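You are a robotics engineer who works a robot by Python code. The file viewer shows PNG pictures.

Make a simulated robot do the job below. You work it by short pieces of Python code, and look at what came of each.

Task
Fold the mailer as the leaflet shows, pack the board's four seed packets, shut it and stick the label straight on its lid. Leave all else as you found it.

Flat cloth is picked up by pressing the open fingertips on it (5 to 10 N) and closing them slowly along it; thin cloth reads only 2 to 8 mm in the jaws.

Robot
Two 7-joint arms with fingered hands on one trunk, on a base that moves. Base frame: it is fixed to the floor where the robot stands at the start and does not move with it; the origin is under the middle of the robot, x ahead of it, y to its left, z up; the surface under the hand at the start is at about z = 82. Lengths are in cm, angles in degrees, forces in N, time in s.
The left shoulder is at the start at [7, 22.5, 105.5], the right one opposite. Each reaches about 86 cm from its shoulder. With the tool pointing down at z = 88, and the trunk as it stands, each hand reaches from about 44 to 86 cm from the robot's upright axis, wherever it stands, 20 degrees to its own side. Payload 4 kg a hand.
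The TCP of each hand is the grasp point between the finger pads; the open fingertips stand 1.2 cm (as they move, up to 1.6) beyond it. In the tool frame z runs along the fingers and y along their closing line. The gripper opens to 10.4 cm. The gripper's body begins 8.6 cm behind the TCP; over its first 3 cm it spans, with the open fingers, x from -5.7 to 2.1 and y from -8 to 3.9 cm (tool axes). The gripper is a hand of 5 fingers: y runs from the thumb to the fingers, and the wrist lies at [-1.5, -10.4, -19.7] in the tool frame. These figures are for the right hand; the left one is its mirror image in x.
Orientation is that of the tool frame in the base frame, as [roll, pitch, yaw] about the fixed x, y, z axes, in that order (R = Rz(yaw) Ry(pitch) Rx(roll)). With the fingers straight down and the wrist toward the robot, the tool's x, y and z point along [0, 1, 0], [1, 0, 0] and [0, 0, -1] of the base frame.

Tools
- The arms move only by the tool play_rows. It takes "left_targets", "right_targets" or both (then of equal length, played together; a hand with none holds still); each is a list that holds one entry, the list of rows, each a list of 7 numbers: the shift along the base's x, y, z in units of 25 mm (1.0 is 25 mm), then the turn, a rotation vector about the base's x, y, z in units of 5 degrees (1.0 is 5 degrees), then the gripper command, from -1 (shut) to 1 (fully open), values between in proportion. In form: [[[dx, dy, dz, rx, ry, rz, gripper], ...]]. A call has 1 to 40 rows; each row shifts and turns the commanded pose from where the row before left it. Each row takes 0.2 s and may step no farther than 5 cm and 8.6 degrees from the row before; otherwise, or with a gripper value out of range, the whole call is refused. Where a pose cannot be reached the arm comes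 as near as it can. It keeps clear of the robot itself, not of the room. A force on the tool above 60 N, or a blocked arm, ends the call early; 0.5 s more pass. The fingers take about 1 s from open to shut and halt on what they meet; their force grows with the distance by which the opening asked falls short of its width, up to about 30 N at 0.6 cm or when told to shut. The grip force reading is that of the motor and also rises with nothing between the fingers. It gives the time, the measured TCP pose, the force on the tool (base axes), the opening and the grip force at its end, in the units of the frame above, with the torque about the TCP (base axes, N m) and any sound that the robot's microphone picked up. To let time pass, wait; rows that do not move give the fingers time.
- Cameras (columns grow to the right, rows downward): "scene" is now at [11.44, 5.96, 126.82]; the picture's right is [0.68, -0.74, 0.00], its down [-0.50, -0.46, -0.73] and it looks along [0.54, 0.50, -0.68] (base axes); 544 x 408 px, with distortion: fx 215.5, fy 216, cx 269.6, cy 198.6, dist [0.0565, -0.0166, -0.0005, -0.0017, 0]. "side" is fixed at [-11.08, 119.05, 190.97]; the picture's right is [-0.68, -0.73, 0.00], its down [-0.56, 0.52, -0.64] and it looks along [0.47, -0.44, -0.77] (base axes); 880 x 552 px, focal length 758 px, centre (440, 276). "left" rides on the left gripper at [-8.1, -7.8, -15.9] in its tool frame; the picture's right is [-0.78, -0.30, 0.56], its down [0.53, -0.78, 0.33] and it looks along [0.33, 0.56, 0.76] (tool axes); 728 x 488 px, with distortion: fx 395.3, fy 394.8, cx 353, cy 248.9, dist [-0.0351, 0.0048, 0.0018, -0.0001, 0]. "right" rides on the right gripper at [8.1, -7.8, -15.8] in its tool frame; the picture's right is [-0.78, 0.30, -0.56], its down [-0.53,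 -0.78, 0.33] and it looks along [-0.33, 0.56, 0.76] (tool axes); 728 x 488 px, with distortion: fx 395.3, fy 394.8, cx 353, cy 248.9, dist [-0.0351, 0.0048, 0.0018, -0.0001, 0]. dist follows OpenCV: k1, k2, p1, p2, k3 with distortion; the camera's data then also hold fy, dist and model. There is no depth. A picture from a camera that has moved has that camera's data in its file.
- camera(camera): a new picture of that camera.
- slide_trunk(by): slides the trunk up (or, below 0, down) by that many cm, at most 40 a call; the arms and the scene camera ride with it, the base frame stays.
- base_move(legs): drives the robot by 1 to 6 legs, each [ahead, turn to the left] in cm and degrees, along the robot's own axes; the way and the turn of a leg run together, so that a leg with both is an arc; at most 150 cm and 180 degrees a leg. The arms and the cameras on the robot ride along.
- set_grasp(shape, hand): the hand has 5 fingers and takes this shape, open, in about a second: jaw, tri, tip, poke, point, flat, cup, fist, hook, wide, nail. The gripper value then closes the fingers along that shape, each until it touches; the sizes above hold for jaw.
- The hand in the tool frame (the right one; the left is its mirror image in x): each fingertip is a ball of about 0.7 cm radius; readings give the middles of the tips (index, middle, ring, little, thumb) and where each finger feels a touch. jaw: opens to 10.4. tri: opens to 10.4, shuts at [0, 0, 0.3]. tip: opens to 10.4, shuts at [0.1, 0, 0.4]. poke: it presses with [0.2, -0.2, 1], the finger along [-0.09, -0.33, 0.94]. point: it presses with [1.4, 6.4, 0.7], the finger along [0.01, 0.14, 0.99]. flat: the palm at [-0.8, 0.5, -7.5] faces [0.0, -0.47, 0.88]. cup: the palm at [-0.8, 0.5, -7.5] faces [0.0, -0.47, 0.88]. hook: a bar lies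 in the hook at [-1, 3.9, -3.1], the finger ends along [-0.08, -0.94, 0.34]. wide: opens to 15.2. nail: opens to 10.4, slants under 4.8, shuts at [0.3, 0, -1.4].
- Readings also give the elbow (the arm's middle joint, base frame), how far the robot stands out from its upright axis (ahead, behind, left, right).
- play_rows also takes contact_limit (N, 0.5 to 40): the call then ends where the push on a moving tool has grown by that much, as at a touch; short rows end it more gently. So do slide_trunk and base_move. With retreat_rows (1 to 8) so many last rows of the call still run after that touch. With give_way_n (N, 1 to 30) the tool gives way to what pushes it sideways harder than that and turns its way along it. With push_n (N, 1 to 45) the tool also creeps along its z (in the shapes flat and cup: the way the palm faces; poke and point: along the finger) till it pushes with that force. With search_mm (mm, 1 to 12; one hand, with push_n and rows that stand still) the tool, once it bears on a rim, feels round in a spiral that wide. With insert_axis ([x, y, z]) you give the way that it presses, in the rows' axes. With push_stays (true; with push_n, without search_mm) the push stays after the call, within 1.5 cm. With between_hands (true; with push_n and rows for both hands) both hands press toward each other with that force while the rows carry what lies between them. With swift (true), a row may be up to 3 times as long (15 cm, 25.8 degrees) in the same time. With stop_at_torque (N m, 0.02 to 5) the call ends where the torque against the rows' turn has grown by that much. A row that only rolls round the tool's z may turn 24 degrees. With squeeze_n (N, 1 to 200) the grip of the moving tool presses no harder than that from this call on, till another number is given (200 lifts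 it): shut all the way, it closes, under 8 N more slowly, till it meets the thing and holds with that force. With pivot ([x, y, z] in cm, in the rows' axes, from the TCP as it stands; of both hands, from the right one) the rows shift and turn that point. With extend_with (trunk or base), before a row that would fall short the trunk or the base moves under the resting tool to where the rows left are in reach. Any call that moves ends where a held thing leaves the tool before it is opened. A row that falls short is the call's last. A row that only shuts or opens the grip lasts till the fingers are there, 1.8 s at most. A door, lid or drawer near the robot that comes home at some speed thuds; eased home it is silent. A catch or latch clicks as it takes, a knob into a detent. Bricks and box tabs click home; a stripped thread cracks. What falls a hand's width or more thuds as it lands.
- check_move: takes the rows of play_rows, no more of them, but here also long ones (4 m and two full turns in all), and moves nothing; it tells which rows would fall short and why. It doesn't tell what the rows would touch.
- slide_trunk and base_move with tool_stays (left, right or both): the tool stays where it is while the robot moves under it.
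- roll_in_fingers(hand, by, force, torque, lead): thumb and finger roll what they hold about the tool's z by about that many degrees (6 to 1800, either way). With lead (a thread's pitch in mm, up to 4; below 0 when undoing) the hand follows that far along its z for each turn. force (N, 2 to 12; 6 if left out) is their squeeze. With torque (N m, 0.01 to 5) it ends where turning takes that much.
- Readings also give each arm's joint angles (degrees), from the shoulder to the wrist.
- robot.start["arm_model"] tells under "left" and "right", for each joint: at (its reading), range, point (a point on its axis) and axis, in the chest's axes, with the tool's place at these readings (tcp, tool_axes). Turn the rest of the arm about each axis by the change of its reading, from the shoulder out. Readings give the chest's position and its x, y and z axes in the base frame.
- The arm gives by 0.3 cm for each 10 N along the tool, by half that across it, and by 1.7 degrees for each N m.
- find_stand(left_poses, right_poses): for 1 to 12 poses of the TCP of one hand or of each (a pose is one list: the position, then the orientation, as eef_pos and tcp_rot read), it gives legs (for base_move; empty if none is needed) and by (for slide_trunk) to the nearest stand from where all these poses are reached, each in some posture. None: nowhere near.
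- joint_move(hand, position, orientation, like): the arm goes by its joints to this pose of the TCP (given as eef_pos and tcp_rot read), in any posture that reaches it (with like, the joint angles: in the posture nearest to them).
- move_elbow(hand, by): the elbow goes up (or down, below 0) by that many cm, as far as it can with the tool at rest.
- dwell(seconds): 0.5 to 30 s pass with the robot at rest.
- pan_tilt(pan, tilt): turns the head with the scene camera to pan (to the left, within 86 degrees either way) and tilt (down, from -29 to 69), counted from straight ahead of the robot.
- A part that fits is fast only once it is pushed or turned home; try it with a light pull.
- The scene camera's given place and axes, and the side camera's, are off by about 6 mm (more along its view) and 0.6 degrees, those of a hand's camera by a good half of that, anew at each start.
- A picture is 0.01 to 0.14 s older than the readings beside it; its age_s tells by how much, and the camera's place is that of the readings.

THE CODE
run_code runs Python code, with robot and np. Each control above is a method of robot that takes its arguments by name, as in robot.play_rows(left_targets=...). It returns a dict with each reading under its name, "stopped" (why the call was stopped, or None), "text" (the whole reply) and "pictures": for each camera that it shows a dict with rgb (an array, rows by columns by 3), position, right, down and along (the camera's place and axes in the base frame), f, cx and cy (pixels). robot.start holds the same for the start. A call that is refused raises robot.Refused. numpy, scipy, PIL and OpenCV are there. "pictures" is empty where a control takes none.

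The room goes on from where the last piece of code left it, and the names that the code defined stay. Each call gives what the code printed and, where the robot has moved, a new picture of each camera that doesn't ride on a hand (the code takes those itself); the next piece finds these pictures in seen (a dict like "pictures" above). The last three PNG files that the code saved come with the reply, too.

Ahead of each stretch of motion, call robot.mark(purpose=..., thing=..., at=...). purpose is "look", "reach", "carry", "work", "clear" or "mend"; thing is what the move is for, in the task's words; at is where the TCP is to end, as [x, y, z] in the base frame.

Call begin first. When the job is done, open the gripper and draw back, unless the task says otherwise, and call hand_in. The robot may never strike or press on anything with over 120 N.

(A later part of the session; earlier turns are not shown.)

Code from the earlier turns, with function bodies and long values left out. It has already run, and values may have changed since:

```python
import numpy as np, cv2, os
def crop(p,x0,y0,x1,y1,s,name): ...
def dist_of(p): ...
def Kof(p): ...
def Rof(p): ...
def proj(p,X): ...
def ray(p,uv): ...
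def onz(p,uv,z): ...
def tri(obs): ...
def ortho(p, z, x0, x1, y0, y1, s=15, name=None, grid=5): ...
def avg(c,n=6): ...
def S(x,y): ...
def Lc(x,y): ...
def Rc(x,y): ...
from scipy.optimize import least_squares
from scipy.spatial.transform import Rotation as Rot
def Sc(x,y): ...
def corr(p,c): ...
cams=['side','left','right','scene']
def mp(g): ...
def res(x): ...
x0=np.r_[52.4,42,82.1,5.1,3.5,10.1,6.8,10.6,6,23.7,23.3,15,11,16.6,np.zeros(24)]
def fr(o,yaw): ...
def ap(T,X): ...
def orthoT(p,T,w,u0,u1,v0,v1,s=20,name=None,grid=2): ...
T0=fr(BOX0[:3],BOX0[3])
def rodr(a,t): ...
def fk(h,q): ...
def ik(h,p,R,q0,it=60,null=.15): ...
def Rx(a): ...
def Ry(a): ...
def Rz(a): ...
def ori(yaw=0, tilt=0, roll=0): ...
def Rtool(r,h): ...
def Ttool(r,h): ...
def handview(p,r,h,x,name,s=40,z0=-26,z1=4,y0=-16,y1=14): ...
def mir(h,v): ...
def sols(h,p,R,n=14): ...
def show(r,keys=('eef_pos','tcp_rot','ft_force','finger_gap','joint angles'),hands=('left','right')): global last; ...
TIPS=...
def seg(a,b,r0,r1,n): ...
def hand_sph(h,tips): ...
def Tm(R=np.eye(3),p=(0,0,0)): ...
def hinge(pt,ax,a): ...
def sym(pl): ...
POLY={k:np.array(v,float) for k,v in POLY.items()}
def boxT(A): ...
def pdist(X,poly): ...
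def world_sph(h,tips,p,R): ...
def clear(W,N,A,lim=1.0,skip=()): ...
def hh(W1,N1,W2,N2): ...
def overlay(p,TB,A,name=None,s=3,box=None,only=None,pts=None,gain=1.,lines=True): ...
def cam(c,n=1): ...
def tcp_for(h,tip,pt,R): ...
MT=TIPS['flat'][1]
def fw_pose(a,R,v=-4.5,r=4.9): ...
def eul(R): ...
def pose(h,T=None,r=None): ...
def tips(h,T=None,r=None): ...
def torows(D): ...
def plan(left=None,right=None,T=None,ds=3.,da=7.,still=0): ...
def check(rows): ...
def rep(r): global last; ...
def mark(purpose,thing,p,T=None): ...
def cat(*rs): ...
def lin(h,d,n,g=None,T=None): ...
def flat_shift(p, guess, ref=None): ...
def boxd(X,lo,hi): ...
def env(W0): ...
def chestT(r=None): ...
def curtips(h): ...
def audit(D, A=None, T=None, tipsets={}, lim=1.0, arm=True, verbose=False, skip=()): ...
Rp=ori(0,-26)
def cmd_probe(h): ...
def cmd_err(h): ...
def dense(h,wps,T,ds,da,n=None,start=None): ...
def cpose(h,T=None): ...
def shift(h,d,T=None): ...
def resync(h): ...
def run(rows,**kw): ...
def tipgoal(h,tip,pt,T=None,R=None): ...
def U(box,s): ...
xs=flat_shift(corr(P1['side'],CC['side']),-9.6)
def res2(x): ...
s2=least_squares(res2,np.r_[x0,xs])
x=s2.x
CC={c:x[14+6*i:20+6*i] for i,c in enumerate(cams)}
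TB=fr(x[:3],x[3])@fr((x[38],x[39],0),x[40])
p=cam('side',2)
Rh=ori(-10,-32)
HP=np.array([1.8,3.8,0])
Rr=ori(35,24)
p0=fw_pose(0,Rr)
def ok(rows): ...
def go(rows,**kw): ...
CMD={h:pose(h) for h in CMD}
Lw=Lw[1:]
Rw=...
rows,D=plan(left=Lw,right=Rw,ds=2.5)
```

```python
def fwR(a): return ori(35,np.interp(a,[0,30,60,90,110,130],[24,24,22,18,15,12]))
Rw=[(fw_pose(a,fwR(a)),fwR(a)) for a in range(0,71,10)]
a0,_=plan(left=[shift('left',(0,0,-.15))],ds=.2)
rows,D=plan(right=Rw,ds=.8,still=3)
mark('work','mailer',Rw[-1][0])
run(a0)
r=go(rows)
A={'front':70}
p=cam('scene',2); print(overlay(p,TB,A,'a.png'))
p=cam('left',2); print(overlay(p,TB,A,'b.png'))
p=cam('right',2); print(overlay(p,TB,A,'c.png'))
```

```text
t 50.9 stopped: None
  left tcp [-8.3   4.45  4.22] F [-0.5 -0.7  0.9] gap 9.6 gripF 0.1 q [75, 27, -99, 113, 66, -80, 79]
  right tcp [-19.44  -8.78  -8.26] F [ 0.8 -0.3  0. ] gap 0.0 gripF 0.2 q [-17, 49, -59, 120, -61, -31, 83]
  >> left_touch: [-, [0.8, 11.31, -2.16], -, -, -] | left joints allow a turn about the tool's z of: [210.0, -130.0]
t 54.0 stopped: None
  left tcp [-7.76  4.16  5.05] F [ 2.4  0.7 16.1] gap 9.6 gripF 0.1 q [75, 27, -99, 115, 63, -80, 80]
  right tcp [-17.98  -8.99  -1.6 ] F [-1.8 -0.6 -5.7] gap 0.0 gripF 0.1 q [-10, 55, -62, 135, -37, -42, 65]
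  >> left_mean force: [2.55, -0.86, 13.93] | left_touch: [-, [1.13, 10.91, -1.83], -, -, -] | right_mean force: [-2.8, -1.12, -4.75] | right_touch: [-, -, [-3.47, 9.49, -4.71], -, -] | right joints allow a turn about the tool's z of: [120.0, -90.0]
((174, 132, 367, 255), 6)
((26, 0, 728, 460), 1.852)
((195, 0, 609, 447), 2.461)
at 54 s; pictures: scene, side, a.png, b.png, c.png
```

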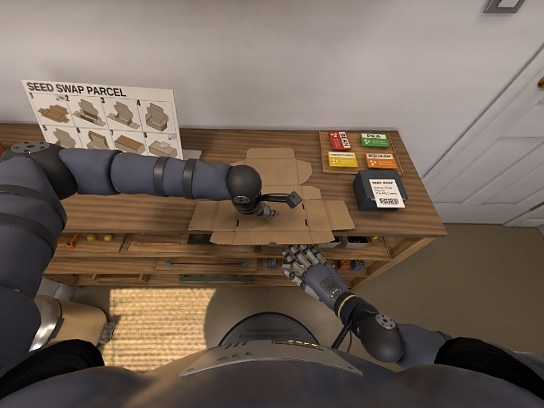

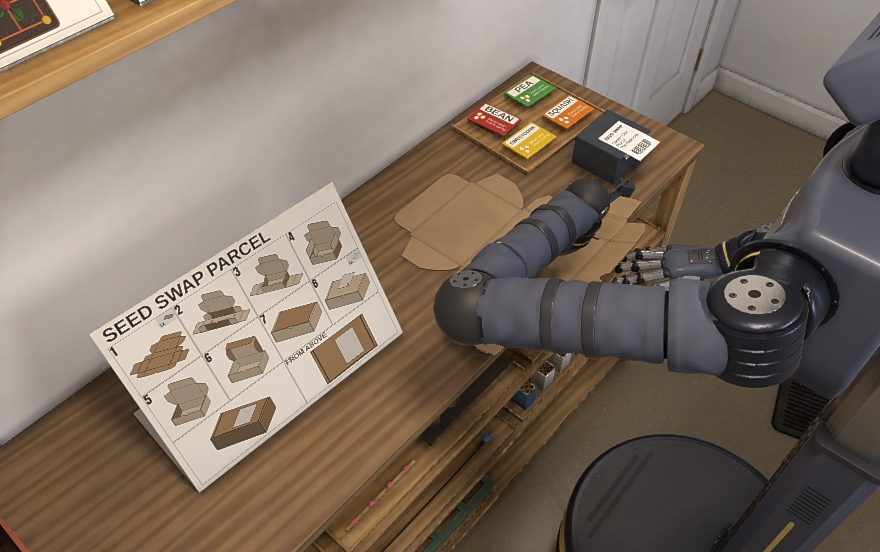

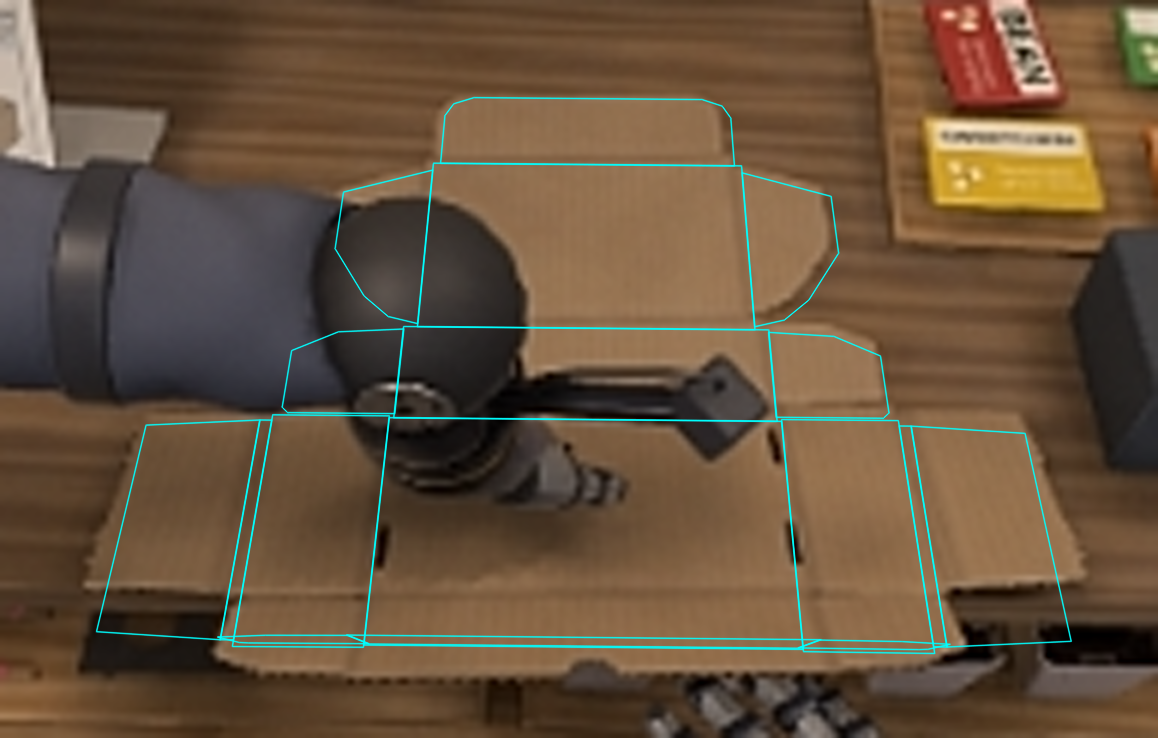

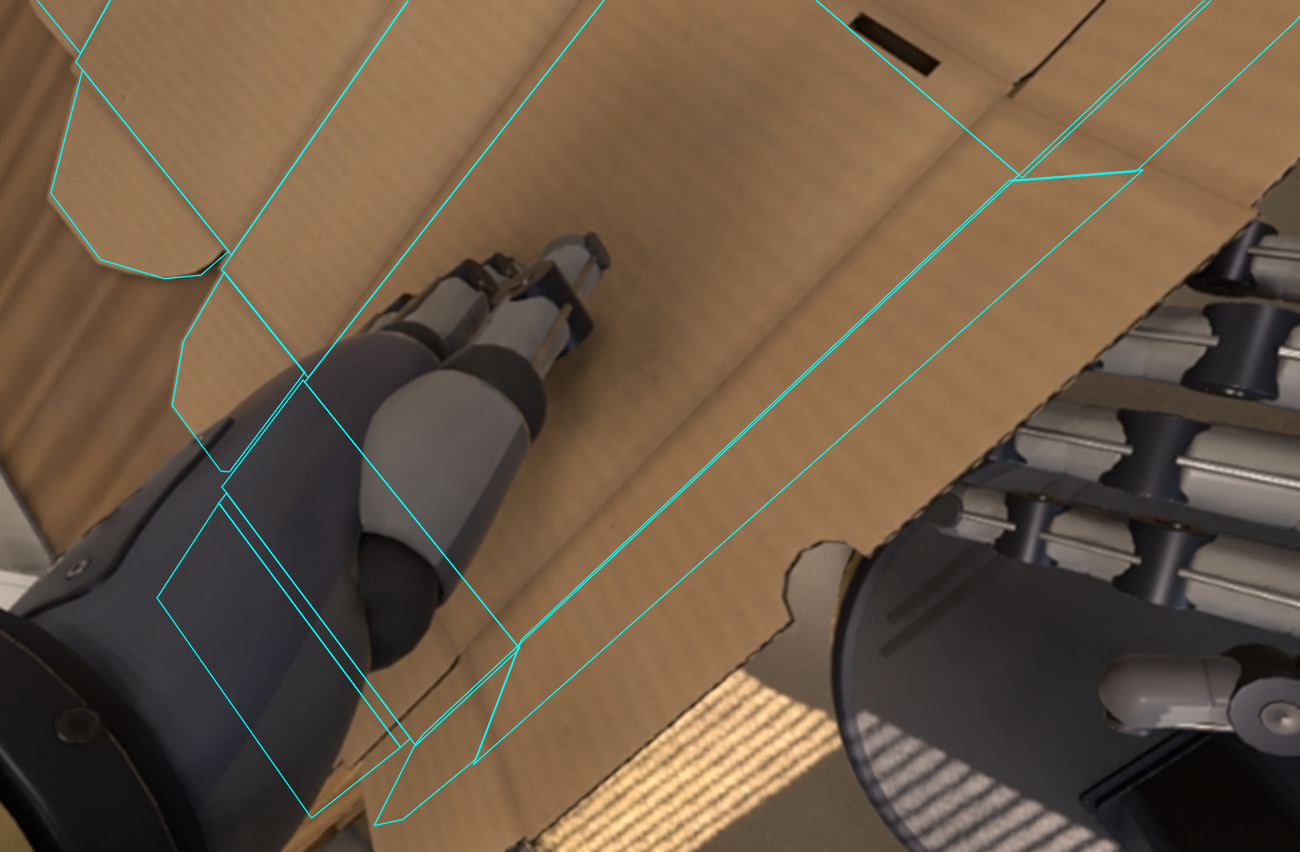

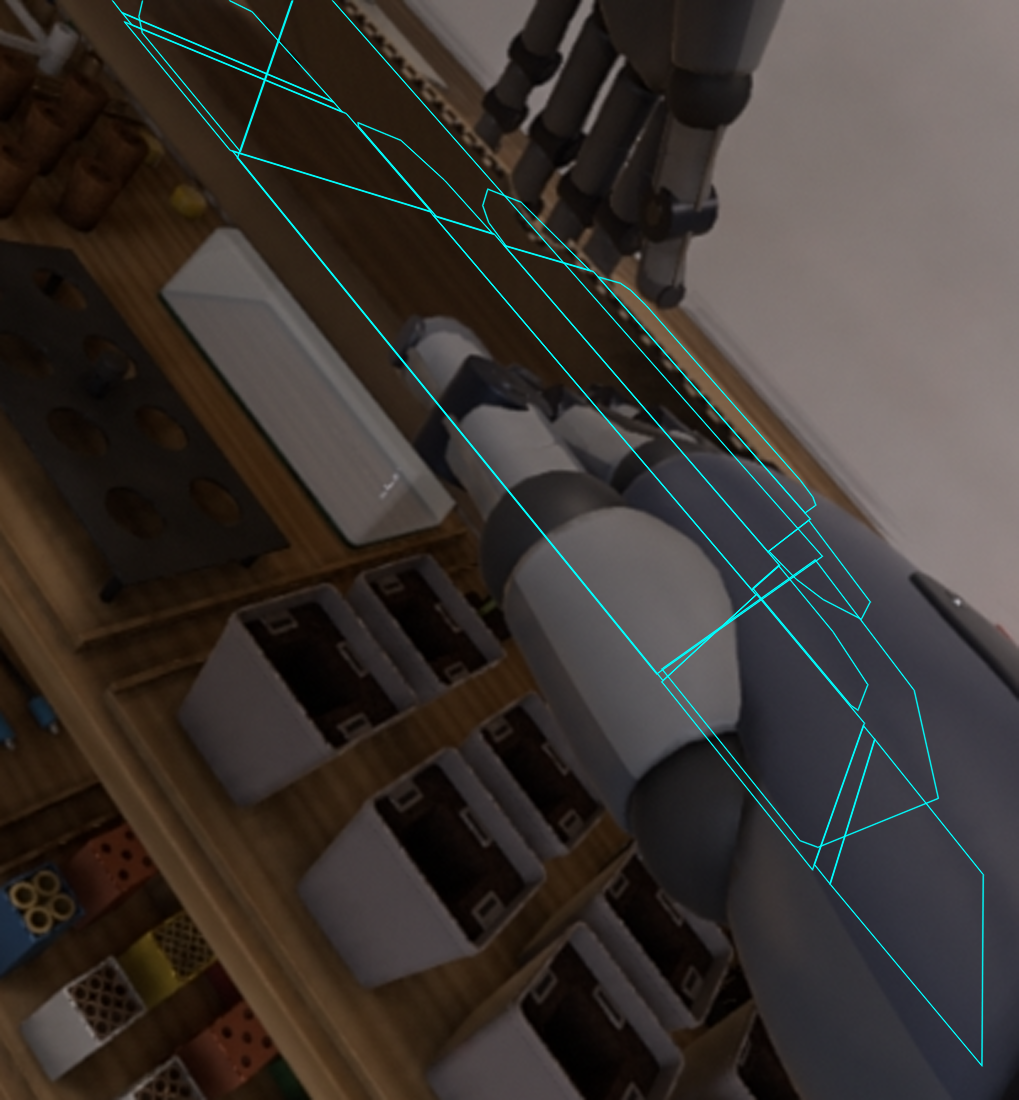

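```python
def fit(obs,free,A0,T_0,posefree=(0,1,5),prior=1e-3):
    # obs: (picture, panel, (u,v), pixel); pose params: du,dv,dw,rx,ry,rz
    def mk(x):
        z=np.zeros(6); z[list(posefree)]=x[:len(posefree)]
        T=T_0@Tm(Rot.from_rotvec(np.radians(z[3:])).as_matrix(),z[:3]); A=dict(A0); A.update(zip(free,x[len(posefree):])); return T,A,z
    xi=np.r_[np.zeros(len(posefree)),[A0.get(k,0.) for k in free]]
    def f(x):
        T,A,z=mk(x); B=boxT(A); return np.r_[np.concatenate([proj(p,ap(T@B[k],(*uv,0)))-px for p,k,uv,px in obs]),(x-xi)*prior]
    s_=least_squares(f,xi,loss='soft_l1',f_scale=1.5); T,A,z=mk(s_.x)
    print('pose',z.round(2),{k:round(float(A[k]),1) for k in free},'res',np.abs(s_.fun[:2*len(obs)].reshape(-1,2)).max(1).round(1))
    return T,{k:float(v) for k,v in A.items()}
ps=cam('scene'); pl=cam('left'); fs=U((174,132),6); fl=U((26,0),1.852)
obs=[(ps,'innerL',(-6.01,23.81),fs(85,585)),(ps,'innerR',(-6.01,-23.81),fs(1085,577)),(ps,'innerR',(6.01,-23.81),fs(1022,412)),(ps,'base',(-3.47,10.14),fs(381,546)),(ps,'base',(-3.47,-10.14),fs(794,542)),
(pl,'base',(-3.47,-10.14),fl(894,45)),(pl,'base',(-6.79,-10.56),fl(1009,97)),(pl,'base',(-6.79,10.56),fl(459,657)),(pl,'front',(-12.92,-10.5),fl(1258,213)),(pl,'front',(-12.92,-1.1),fl(862,557)),(pl,'front',(-12.92,1.1),fl(790,620)),
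(ps,'earFL',(-11.07,16.64),fs(215,660)),(ps,'earFR',(-11.07,-16.64),fs(963,645)),(pl,'dustL',(23.1,15.09),fl(47,195)),(ps,'dustR',(23.1,-15.09),fs(826,192))]
Tn,An=fit(obs,['front','back'],{'front':30,'back':15},TB,posefree=range(6))
print(tips('left',TB).round(2),tips('right',TB).round(2)); print(last['left_fingertips'],last['right_fingertips'],last['left_torque'],last['right_torque'])
print(overlay(pl,Tn,An,'b.png')); print(overlay(cam('side'),Tn,An,'a.png'))
for h in CMD: print(h,cpose(h)[0].round(2),pose(h,TB)[0].round(2),np.degrees(Rot.from_matrix(pose(h,TB)[1]@cpose(h)[1].T).as_rotvec()).round(1))
```

```text
pose [ 0.85 -0.14  1.9   0.46 14.04  1.2 ] {'front': 17.5, 'back': 12.7} res [0.4 1.2 0.4 0.2 0.4 1.  0.5 1.6 0.6 0.8 1.3 1.3 0.7 1.  0.6]
[[ 1.43  1.19  2.62]
 [ 2.88  3.33  1.89]
 [ 2.36  5.61  2.44]
 [ 1.51  8.02  4.7 ]
 [-1.3  -1.11  6.44]] [[-11.96  -3.51   3.72]
 [ -9.68  -4.54   4.19]
 [ -9.31  -7.06   4.28]
 [-10.1  -10.23   4.14]
 [-17.2   -3.65   4.78]]
[[-1.26, 9.58, -2.42], [1.11, 10.84, -2.28], [3.26, 9.76, -2.33], [5.47, 7.57, -3.72], [-4.02, 5.77, -4.69]] [[1.09, 9.42, -2.18], [-1.05, 10.79, -2.19], [-3.33, 9.76, -2.69], [-5.48, 7.41, -3.42], [3.98, 5.68, -4.68]] [0.03, -1.74, -0.03] [-0.08, 0.35, -0.04]
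((23, 0, 728, 488), 1.844)
((376, 158, 659, 370), 4.594)
right [-17.75  -8.96  -1.4 ] [-17.98  -8.99  -1.6 ] [ 0.1  0.5 -0.1]
left [-8.29  4.41  4.33] [-7.76  4.16  5.05] [-0.8 -3.5 -0.4]
at 54 s; pictures: b.png, a.png
```

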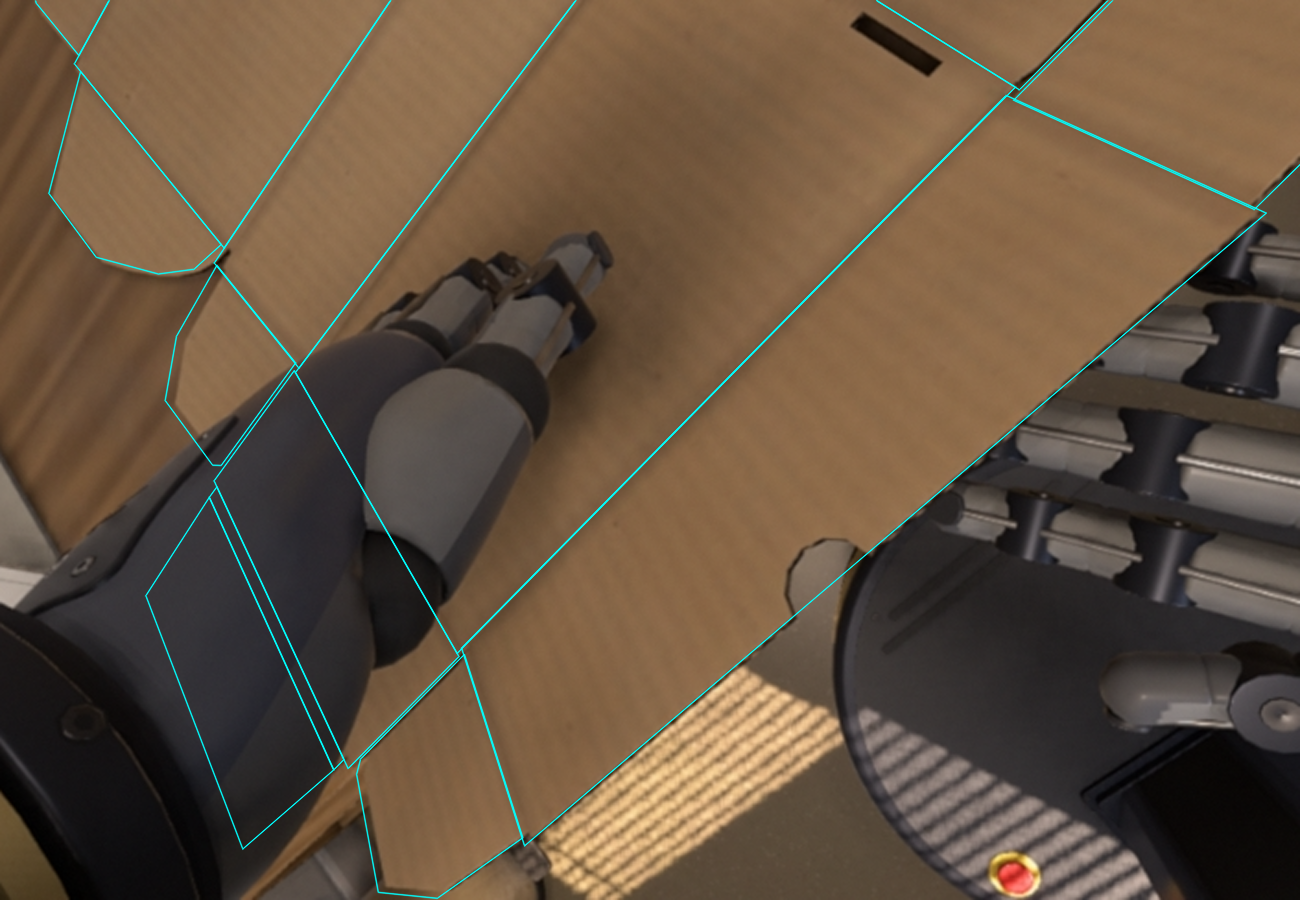

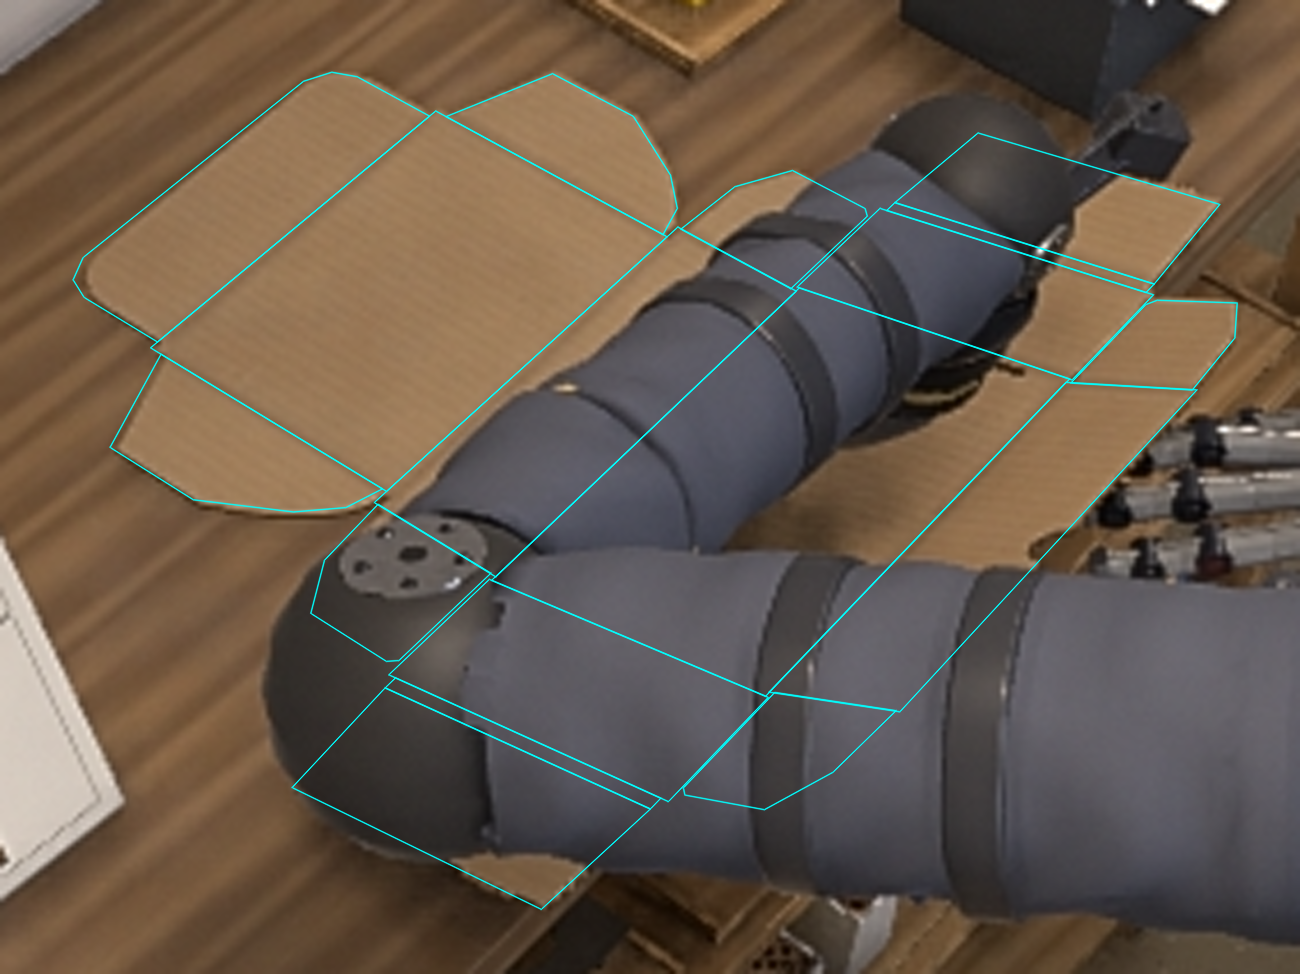

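```python
TB=TB@fr((0.66,-.14,0),1.2)   # flat frame with the back hinge where it now lies
def tiltT(b): return hinge((6.68,0,-.16),(0,1,0),b)
def contact(h,tp,R,Tp,poly,uv,side=-1,tip=1,gap=0.,marg=.05):
    # TCP so that fingertip `tip` is over uv of the panel and the hand just touches its outer (-1) or inner (+1) face
    n=Tp[:3,2]*side; f0=0 if side>0 else .16
    p=tcp_for(h,tp[tip],ap(Tp,(*uv,side*(f0+.7))),R); Ti=np.linalg.inv(Tp); S_,N=hand_sph(h,tp); S_=S_.copy(); S_[:,3]-=.05
    def dmin(p):
        X=ap(Ti,S_[:,:3]@R.T+p); e=pdist(np.c_[X[:,:2],np.full(len(X),-.08)],poly)+.08; m=e<S_[:,3]+marg
        return (X[m,2]*side-f0-np.sqrt(np.maximum(S_[m,3]**2-e[m]**2,0))).min()
    for i in range(10):
        d=dmin(p)-gap; p=p-n*d
        if abs(d)<.01: break
    return p
FL_=TIPS['flat']
Rv=ori(-8,-47)
HB=np.array([9.0,2.0,0])
Lw=[shift('left',(0,0,1.8)),(tcp_for('left',MT,(4,3,4.4),ori(-9,-37)),ori(-9,-37)),(tcp_for('left',MT,HB+(0,0,3),Rv),Rv),(tcp_for('left',MT,HB+(0,0,.7),Rv),Rv)]
rows,D=plan(left=Lw,ds=1.5); audit(D,None,lim=1.5); print(ok(rows))
Wh,Nh=world_sph('left',FL_,tcp_for('left',MT,HB+(0,0,.6),Rv),Rv)
for b in(14,30,50,66,72):
    T=tiltT(b); A={'back':b,'front':13}; R=ori(35,22)
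    p=contact('right',FL_,R,T@boxT(A)['front'],POLY['front'],(-10.9,-4.5)); W,N=world_sph('right',FL_,p,R)
    loc=lambda W:np.c_[ap(np.linalg.inv(T),W[:,:3]),W[:,3]]
    print(b,ap(Tm(R,p),MT).round(1),clear(loc(Wh),Nh,A,2.5),clear(loc(W),N,A,.5),hh(W,N,Wh,Nh))
print(tips('right',TB)[1].round(1))
```

```text
rows 10 {'left table': (-0.02, 'middle', 0)}
True
14 [-10.6  -4.5   3.9] {'base': (1.32, 'index'), 'back': (-0.1, 'middle')} {'front': (-0.05, 'ring'), 'earFR': (0.33, 'little')} (15.5, 'middle', 'thumb')
30 [-8.8 -4.5  8.6] {'base': (1.32, 'index'), 'back': (-0.09, 'middle')} {'front': (-0.05, 'ring')} (12.5, 'middle', 'thumb')
50 [-4.9 -4.5 13.3] {'base': (1.24, 'index'), 'back': (-0.07, 'middle')} {'front': (-0.05, 'ring')} (8.4, 'middle', 'thumb')
66 [-0.7 -4.5 16. ] {'base': (1.0, 'index'), 'front': (1.8, 'thumb'), 'back': (-0.05, 'middle')} {'front': (-0.05, 'ring')} (5.5, 'middle', 'thumb')
72 [ 1.  -4.5 16.7] {'base': (0.32, 'thumb'), 'front': (0.43, 'thumb'), 'back': (-0.04, 'middle')} {'front': (-0.05, 'ring')} (4.7, 'middle', 'thumb')
[-10.4  -4.2   4.2]
at 54 s; pictures: scene, side
```

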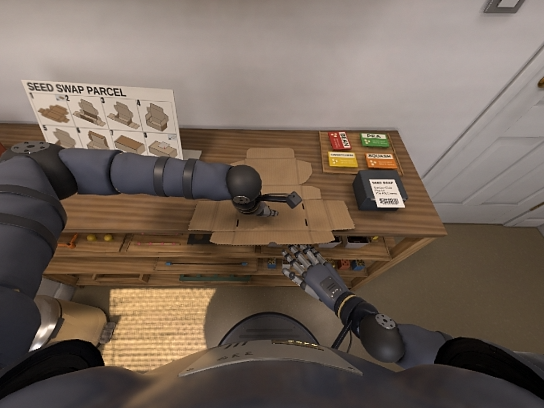

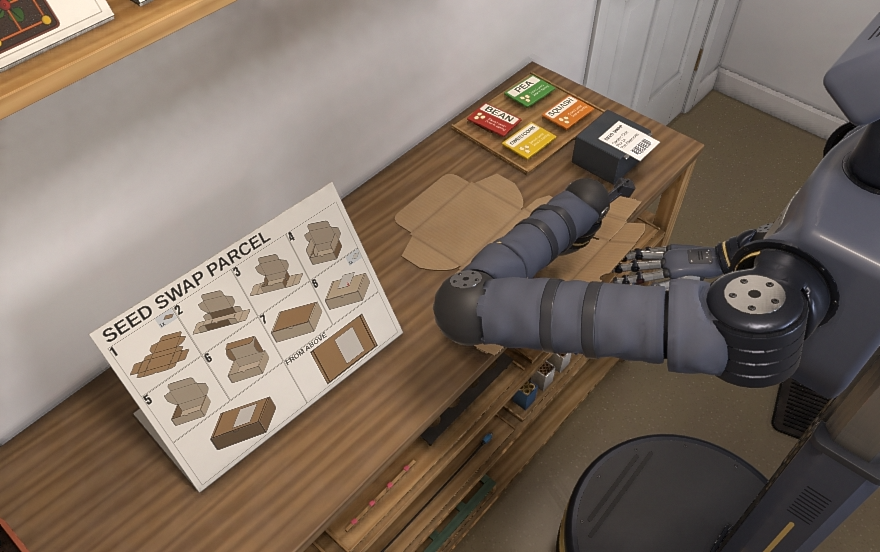

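```python
Lw=[shift('left',(0,0,2.2)),(tcp_for('left',MT,(4,3,4.6),ori(-9,-37)),ori(-9,-37)),(tcp_for('left',MT,HB+(0,0,3.8),Rv),Rv)]
rows,D=plan(left=Lw,ds=1.5)
mark('reach','mailer',tcp_for('left',MT,HB+(0,0,.6),Rv))
r=go(rows)
pl=cam('left',2); ps=cam('scene',2); pd=cam('side',2)
Ag={'back':7,'front':9}; Tg=Tm(p=(0,0,1.5))
Tg=TB@hinge((31.9,0,0),(0,1,0),3.5)@tiltT(7)
print(overlay(pl,Tg,Ag,'a.png'),overlay(ps,Tg,Ag,'b.png'),overlay(pd,Tg,Ag,'c.png'))
```

```text
t 56.4 stopped: None
  left tcp [ 0.62  2.21 10.19] F [-0.5  0.3 -0.1] gap 9.6 gripF 0.0 q [80, 15, -91, 79, 90, -90, 57]
  right tcp [-18.52  -8.41  -1.45] F [-0.7 -0.3 -0.6] gap 0.0 gripF 0.1 q [-10, 55, -62, 135, -37, -42, 65]
  >> right_touch: [-, -, [-3.13, 7.53, -5.71], -, -] | left joints allow a turn about the tool's z of: [110.0, -80.0]
((0, 0, 728, 488), 1.786) ((171, 131, 371, 263), 6) ((376, 155, 661, 370), 4.561)
at 56 s; pictures: scene, side, a.png, b.png, c.png
```

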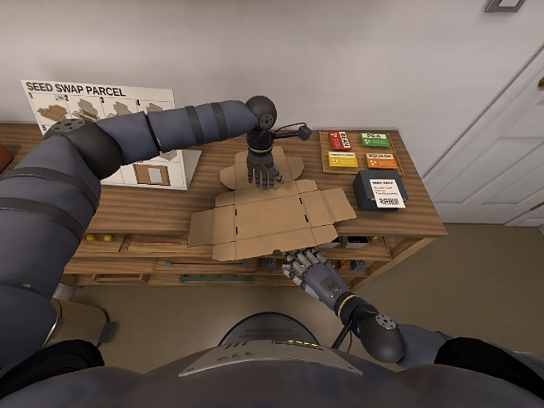

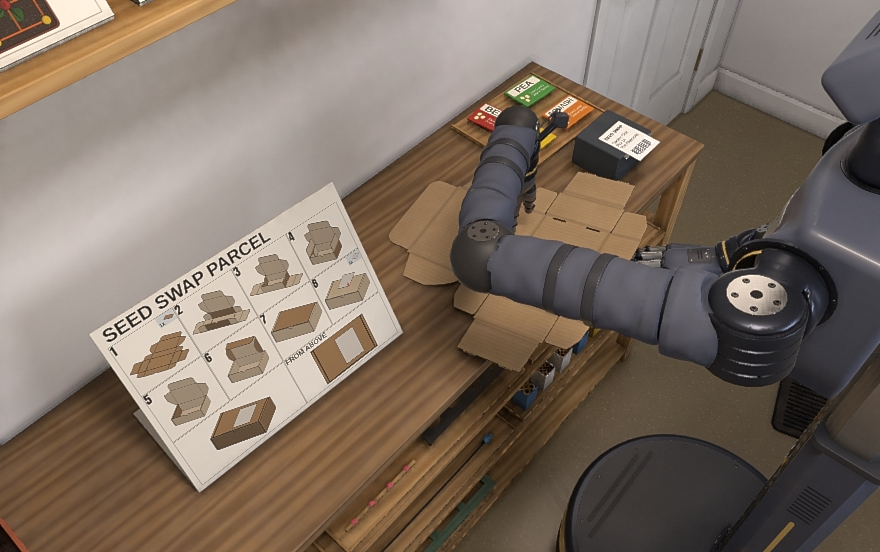

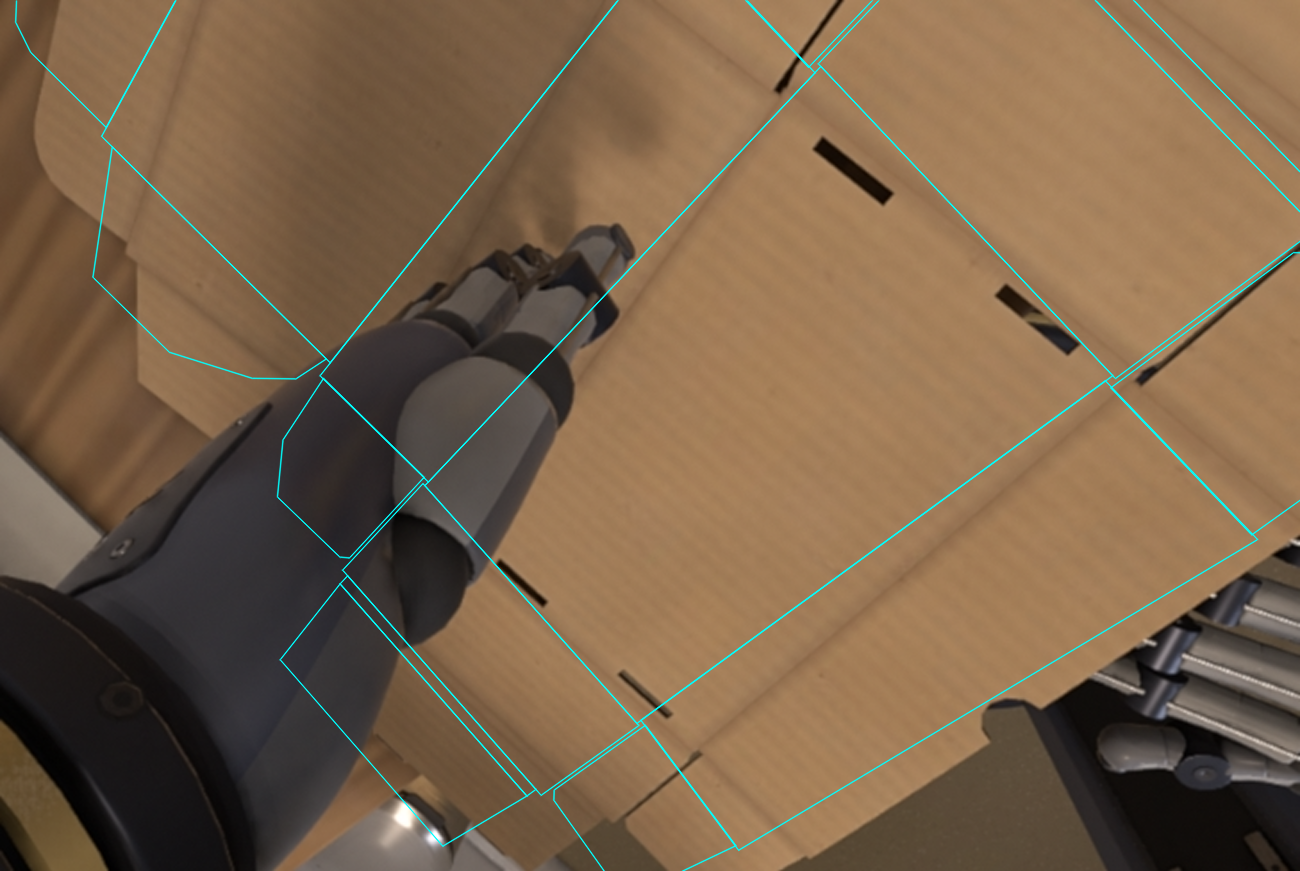

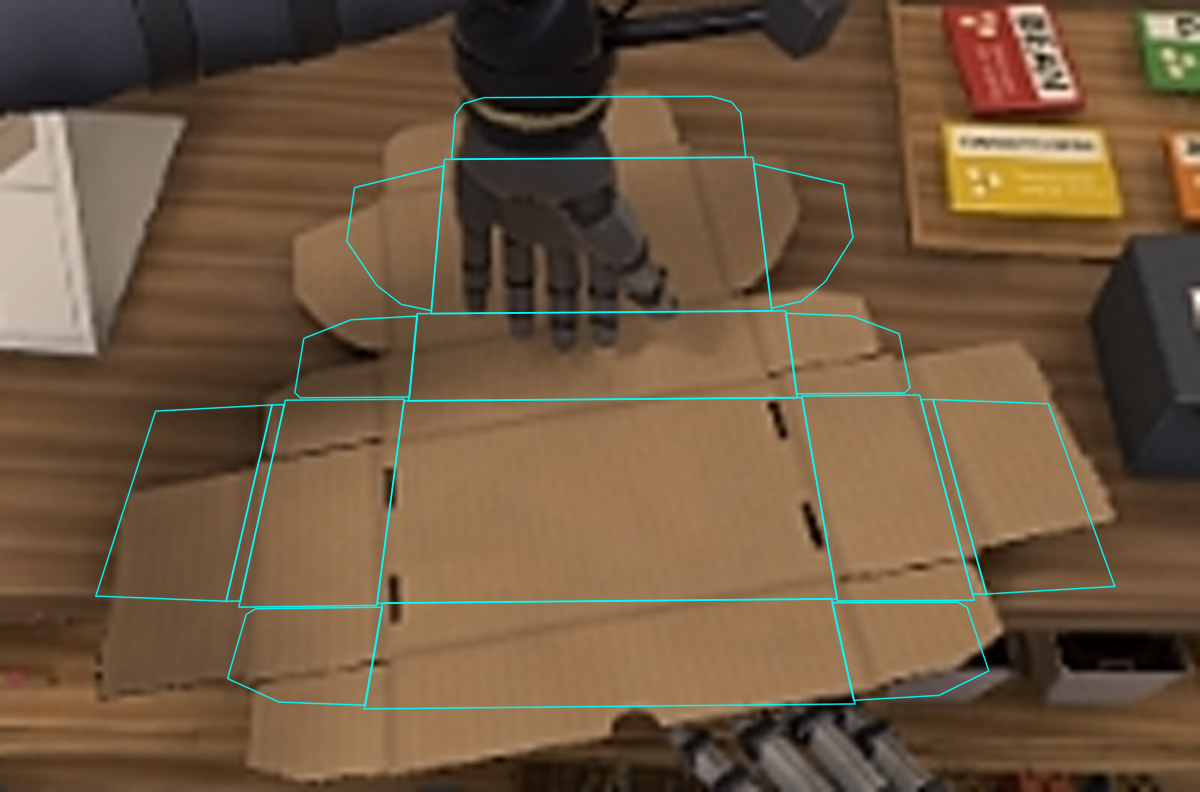

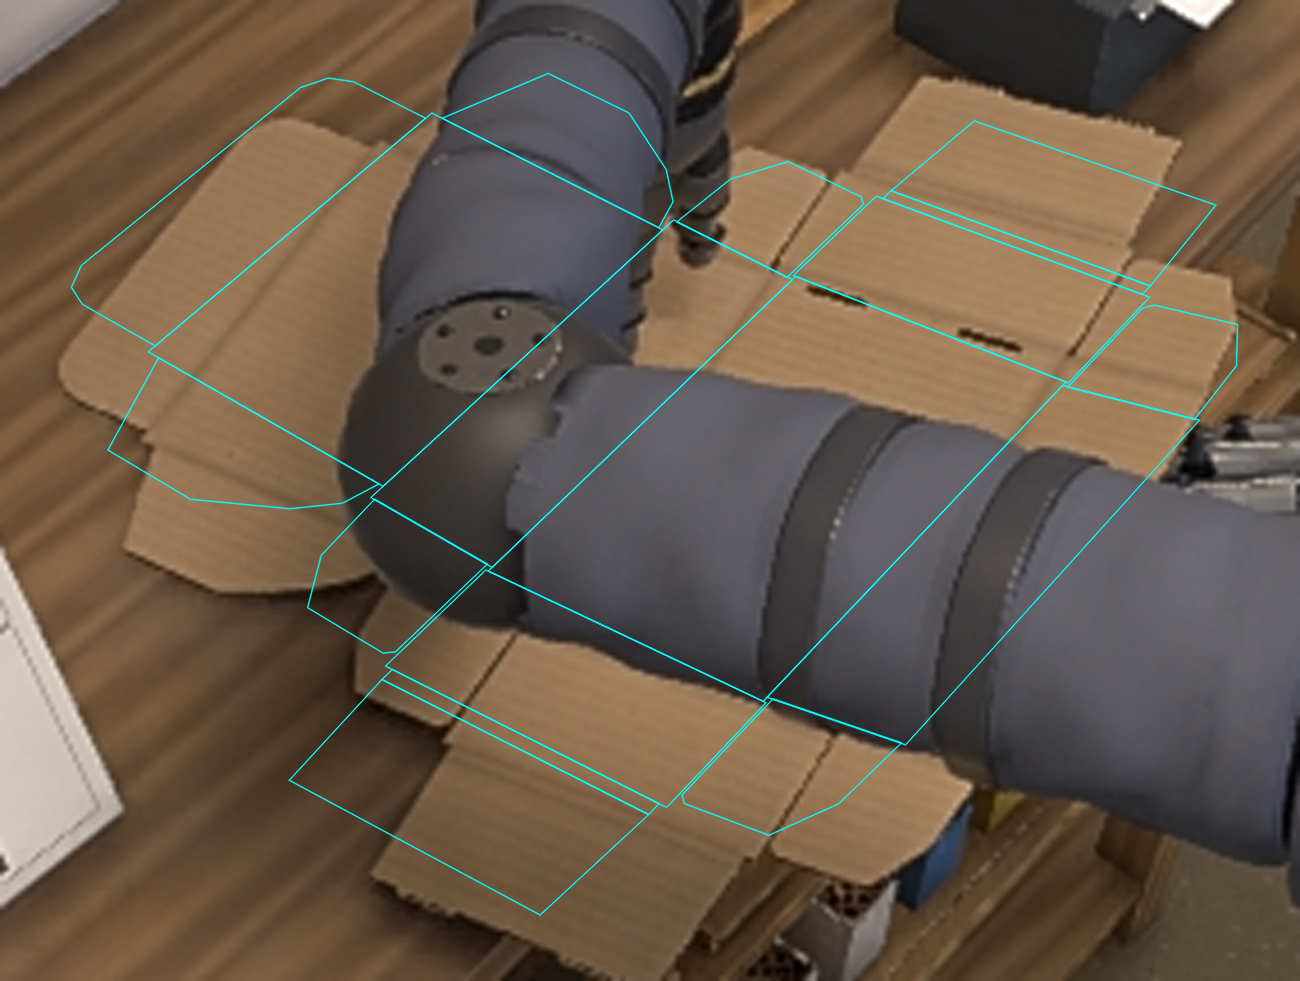

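```python
fs=U((171,131),6); fl=U((0,0),1.786); fd=U((376,155),4.561)
KP={'slotLB':('base',(3.47,10.14)),'slotLF':('base',(-3.47,10.14)),'slotRB':('base',(3.47,-10.14)),'slotRF':('base',(-3.47,-10.14)),
'cLB':('base',(6.79,10.56)),'cLF':('base',(-6.79,10.56)),'cRB':('base',(6.79,-10.56)),'cRF':('base',(-6.79,-10.56)),
'innerLF':('innerL',(-6.01,23.81)),'innerLB':('innerL',(6.01,23.81)),'innerRF':('innerR',(-6.01,-23.81)),'innerRB':('innerR',(6.01,-23.81)),
'dustL':('dustL',(23.15,15.09)),'dustR':('dustR',(23.15,-15.09)),'dustL2':('dustL',(18.7,15.09)),'dustR2':('dustR',(18.7,-15.09)),
'earFL':('earFL',(-11.07,16.64)),'earFR':('earFR',(-11.07,-16.64)),'earBL':('earBL',(11.07,16.64)),'earBR':('earBR',(11.07,-16.64)),
'notchL':('front',(-12.92,1.1)),'notchR':('front',(-12.92,-1.1)),'fwL':('front',(-12.92,10.5)),'fwR':('front',(-12.92,-10.5)),
'bwL':('back',(12.85,10.5)),'bwR':('back',(12.85,-10.5)),'lidL':('lid',(25.85,9.75)),'lidR':('lid',(25.85,-9.75)),
'sideLF':('sideL',(-6.76,17.1)),'sideLB':('sideL',(6.76,17.1)),'sideRF':('sideR',(-6.76,-17.1)),'sideRB':('sideR',(6.76,-17.1))}
def OB(p,f,**k): return [(p,*KP[n],f(*xy)) for n,xy in k.items()]
obs=OB(ps,fs,innerLF=(102,697),innerRF=(1115,517),innerRB=(1021,341),slotLB=(390,487),slotLF=(394,598),slotRB=(778,420),slotRF=(812,526),cLB=(383,439),cLF=(386,661),cRB=(768,376),cRF=(836,580),dustL=(293,237),earFL=(247,765),earFR=(1003,633))+\
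OB(pl,fl,slotRB=(853,171),slotRF=(1037,319),cRB=(778,93),cRF=(1138,383),slotLB=(522,583),slotLF=(645,694),cLF=(700,754),notchR=(1043,708),notchL=(989,741),fwL=(810,858),dustL=(138,379),lidL=(126,255))+\
OB(pd,fd,innerLB=(370,877),innerRB=(923,76),innerRF=(1181,142),dustL=(124,548),earFL=(869,884),earFR=(1231,279),slotRB=(836,296),slotRF=(989,340))
Tn,An=fit(obs,['front','back','lid','sideL','sideR'],{'front':5,'back':5},TB,posefree=range(6))
print(overlay(pl,Tn,An,'a.png'),overlay(pd,Tn,An,'c.png'))
for k,T in boxT(An).items(): print(k,ap(np.linalg.inv(T0)@Tn@T,np.c_[POLY[k],0*POLY[k][:,0]]).round(1).tolist()) if k in('base','front','innerL','innerR','tuck','dustL','dustR') else None
print(tips('right',Tn).round(1))
```

```text
pose [-1.07  0.37  3.5  -5.25  9.92  7.69] {'front': 2.9, 'back': 11.1, 'lid': -7.7, 'sideL': -0.7, 'sideR': -0.3} res [0.4 0.8 0.6 0.6 0.6 0.6 0.7 0.7 0.7 1.2 1.2 0.6 0.7 0.7 0.8 0.6 0.1 0.5
 0.5 0.4 1.  1.2 0.6 0.2 2.8 0.7 0.6 0.4 0.4 0.4 0.6 0.6 0.5 0.6]
((4, 0, 728, 488), 1.796) ((371, 155, 662, 386), 4.467)
base [[-18.8, 9.9, 3.8], [-5.8, 11.9, 1.5], [-2.2, -9.3, 3.2], [-15.2, -11.3, 5.5]]
front [[-24.8, 8.8, 5.3], [-18.8, 9.7, 3.9], [-15.3, -11.1, 5.5], [-21.4, -12.0, 7.0]]
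tuck [[13.4, 13.5, 0.1], [17.5, 14.2, -0.4], [18.7, 13.9, -0.5], [19.5, 12.7, -0.4], [22.0, -2.1, 0.7], [21.6, -3.4, 0.9], [20.6, -4.1, 1.1], [16.4, -4.8, 1.6]]
innerL [[-19.8, 16.9, 3.2], [-7.2, 18.8, 0.9], [-8.6, 24.7, 0.4], [-20.4, 22.9, 2.5]]
dustL [[0.8, 12.0, 1.6], [12.7, 13.9, 0.2], [9.9, 18.9, -0.0], [5.4, 18.2, 0.5], [2.2, 15.5, 1.1], [1.0, 13.8, 1.4]]
innerR [[-13.8, -18.2, 6.0], [-1.3, -16.3, 3.7], [-0.7, -22.3, 4.3], [-12.5, -24.1, 6.4]]
dustR [[4.0, -7.2, 3.2], [15.9, -5.3, 1.7], [14.9, -10.9, 2.4], [10.4, -11.6, 2.9], [6.5, -10.1, 3.2], [4.8, -8.8, 3.2]]
[[-11.6  -1.8  -1.8]
 [ -9.6  -3.2  -1.4]
 [ -9.6  -5.6  -1.5]
 [-10.9  -8.7  -1.8]
 [-16.9  -1.2  -1.7]]
at 56 s; pictures: a.png, c.png
```

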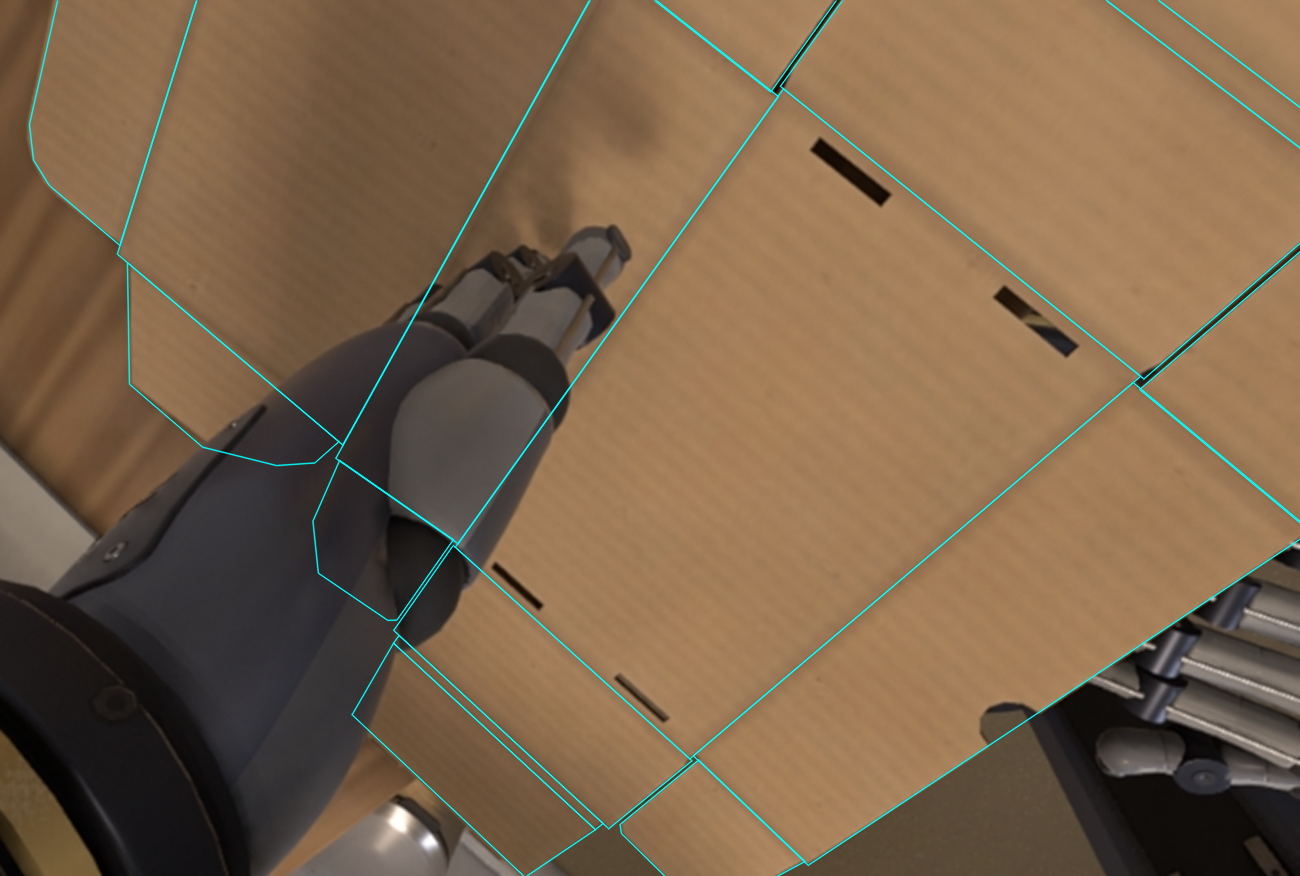

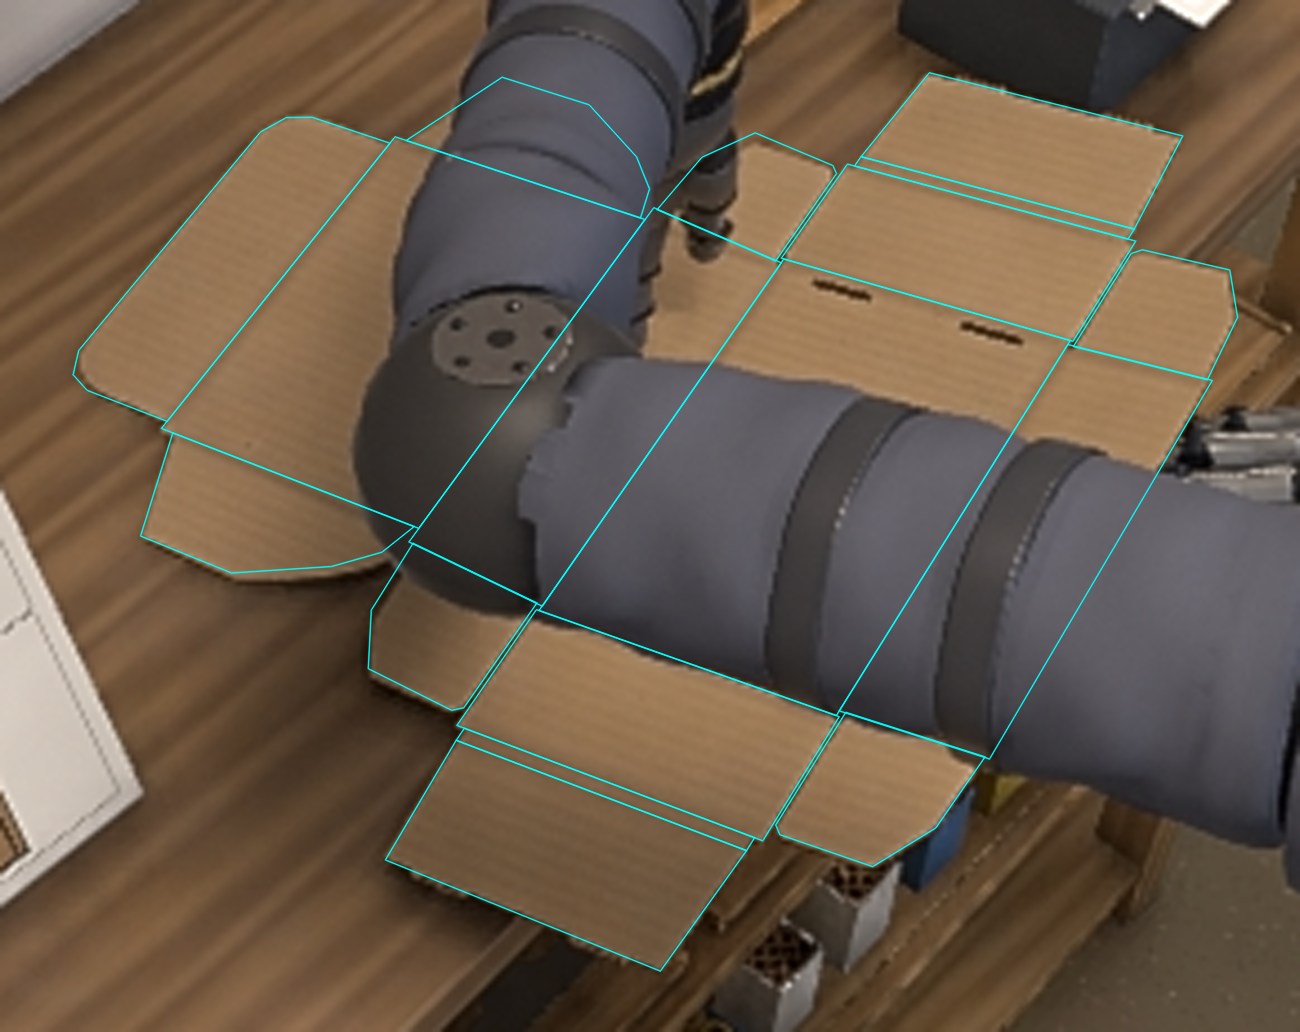

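```python
TB=T0@fr((-10.6,.2,0),9.6)
Rv=ori(-13,-46)
w1=(tcp_for('left',MT,(9.5,.5,3.0),Rv),Rv); w2=(tcp_for('left',MT,(9.5,.5,.2),Rv),Rv)
rows,D=plan(left=[w1,w2],ds=.5,still=2)
mark('work','mailer',w2[0])
r=go(rows)
print(tips('left',TB).round(2)[1],tips('right',TB).round(2)[1:3])
pl=cam('left',2); ps=cam('scene',2); pd=cam('side',2)
Ag={'back':14,'front':6}; Tg=TB@tiltT(14)
print(overlay(pl,Tg,Ag,'a.png'),overlay(ps,Tg,Ag,'b.png'))
```

```text
t 59.0 stopped: None
  left tcp [0.88 1.38 6.88] F [-2.9  1.  12. ] gap 9.6 gripF 0.1 q [77, 16, -93, 83, 84, -86, 63]
  right tcp [-18.86  -5.94  -1.26] F [ 0.1 -0.1 -1.6] gap 0.0 gripF 0.1 q [-10, 55, -62, 135, -37, -42, 65]
  >> left_mean force: [-3.11, 0.49, 12.9] | left_touch: [-, [0.83, 11.28, -1.65], -, -, -] | right_mean force: [-0.27, -0.19, -1.52] | right_touch: [-, -, [-3.27, 7.98, -5.29], -, -] | left joints allow a turn about the tool's z of: [110.0, -80.0]
[9.68 0.43 0.86] [[-10.03  -2.93   4.26]
 [-10.01  -5.34   4.3 ]]
((0, 0, 728, 488), 1.786) ((172, 132, 369, 273), 6)
at 59 s; pictures: scene, side, a.png, b.png
```

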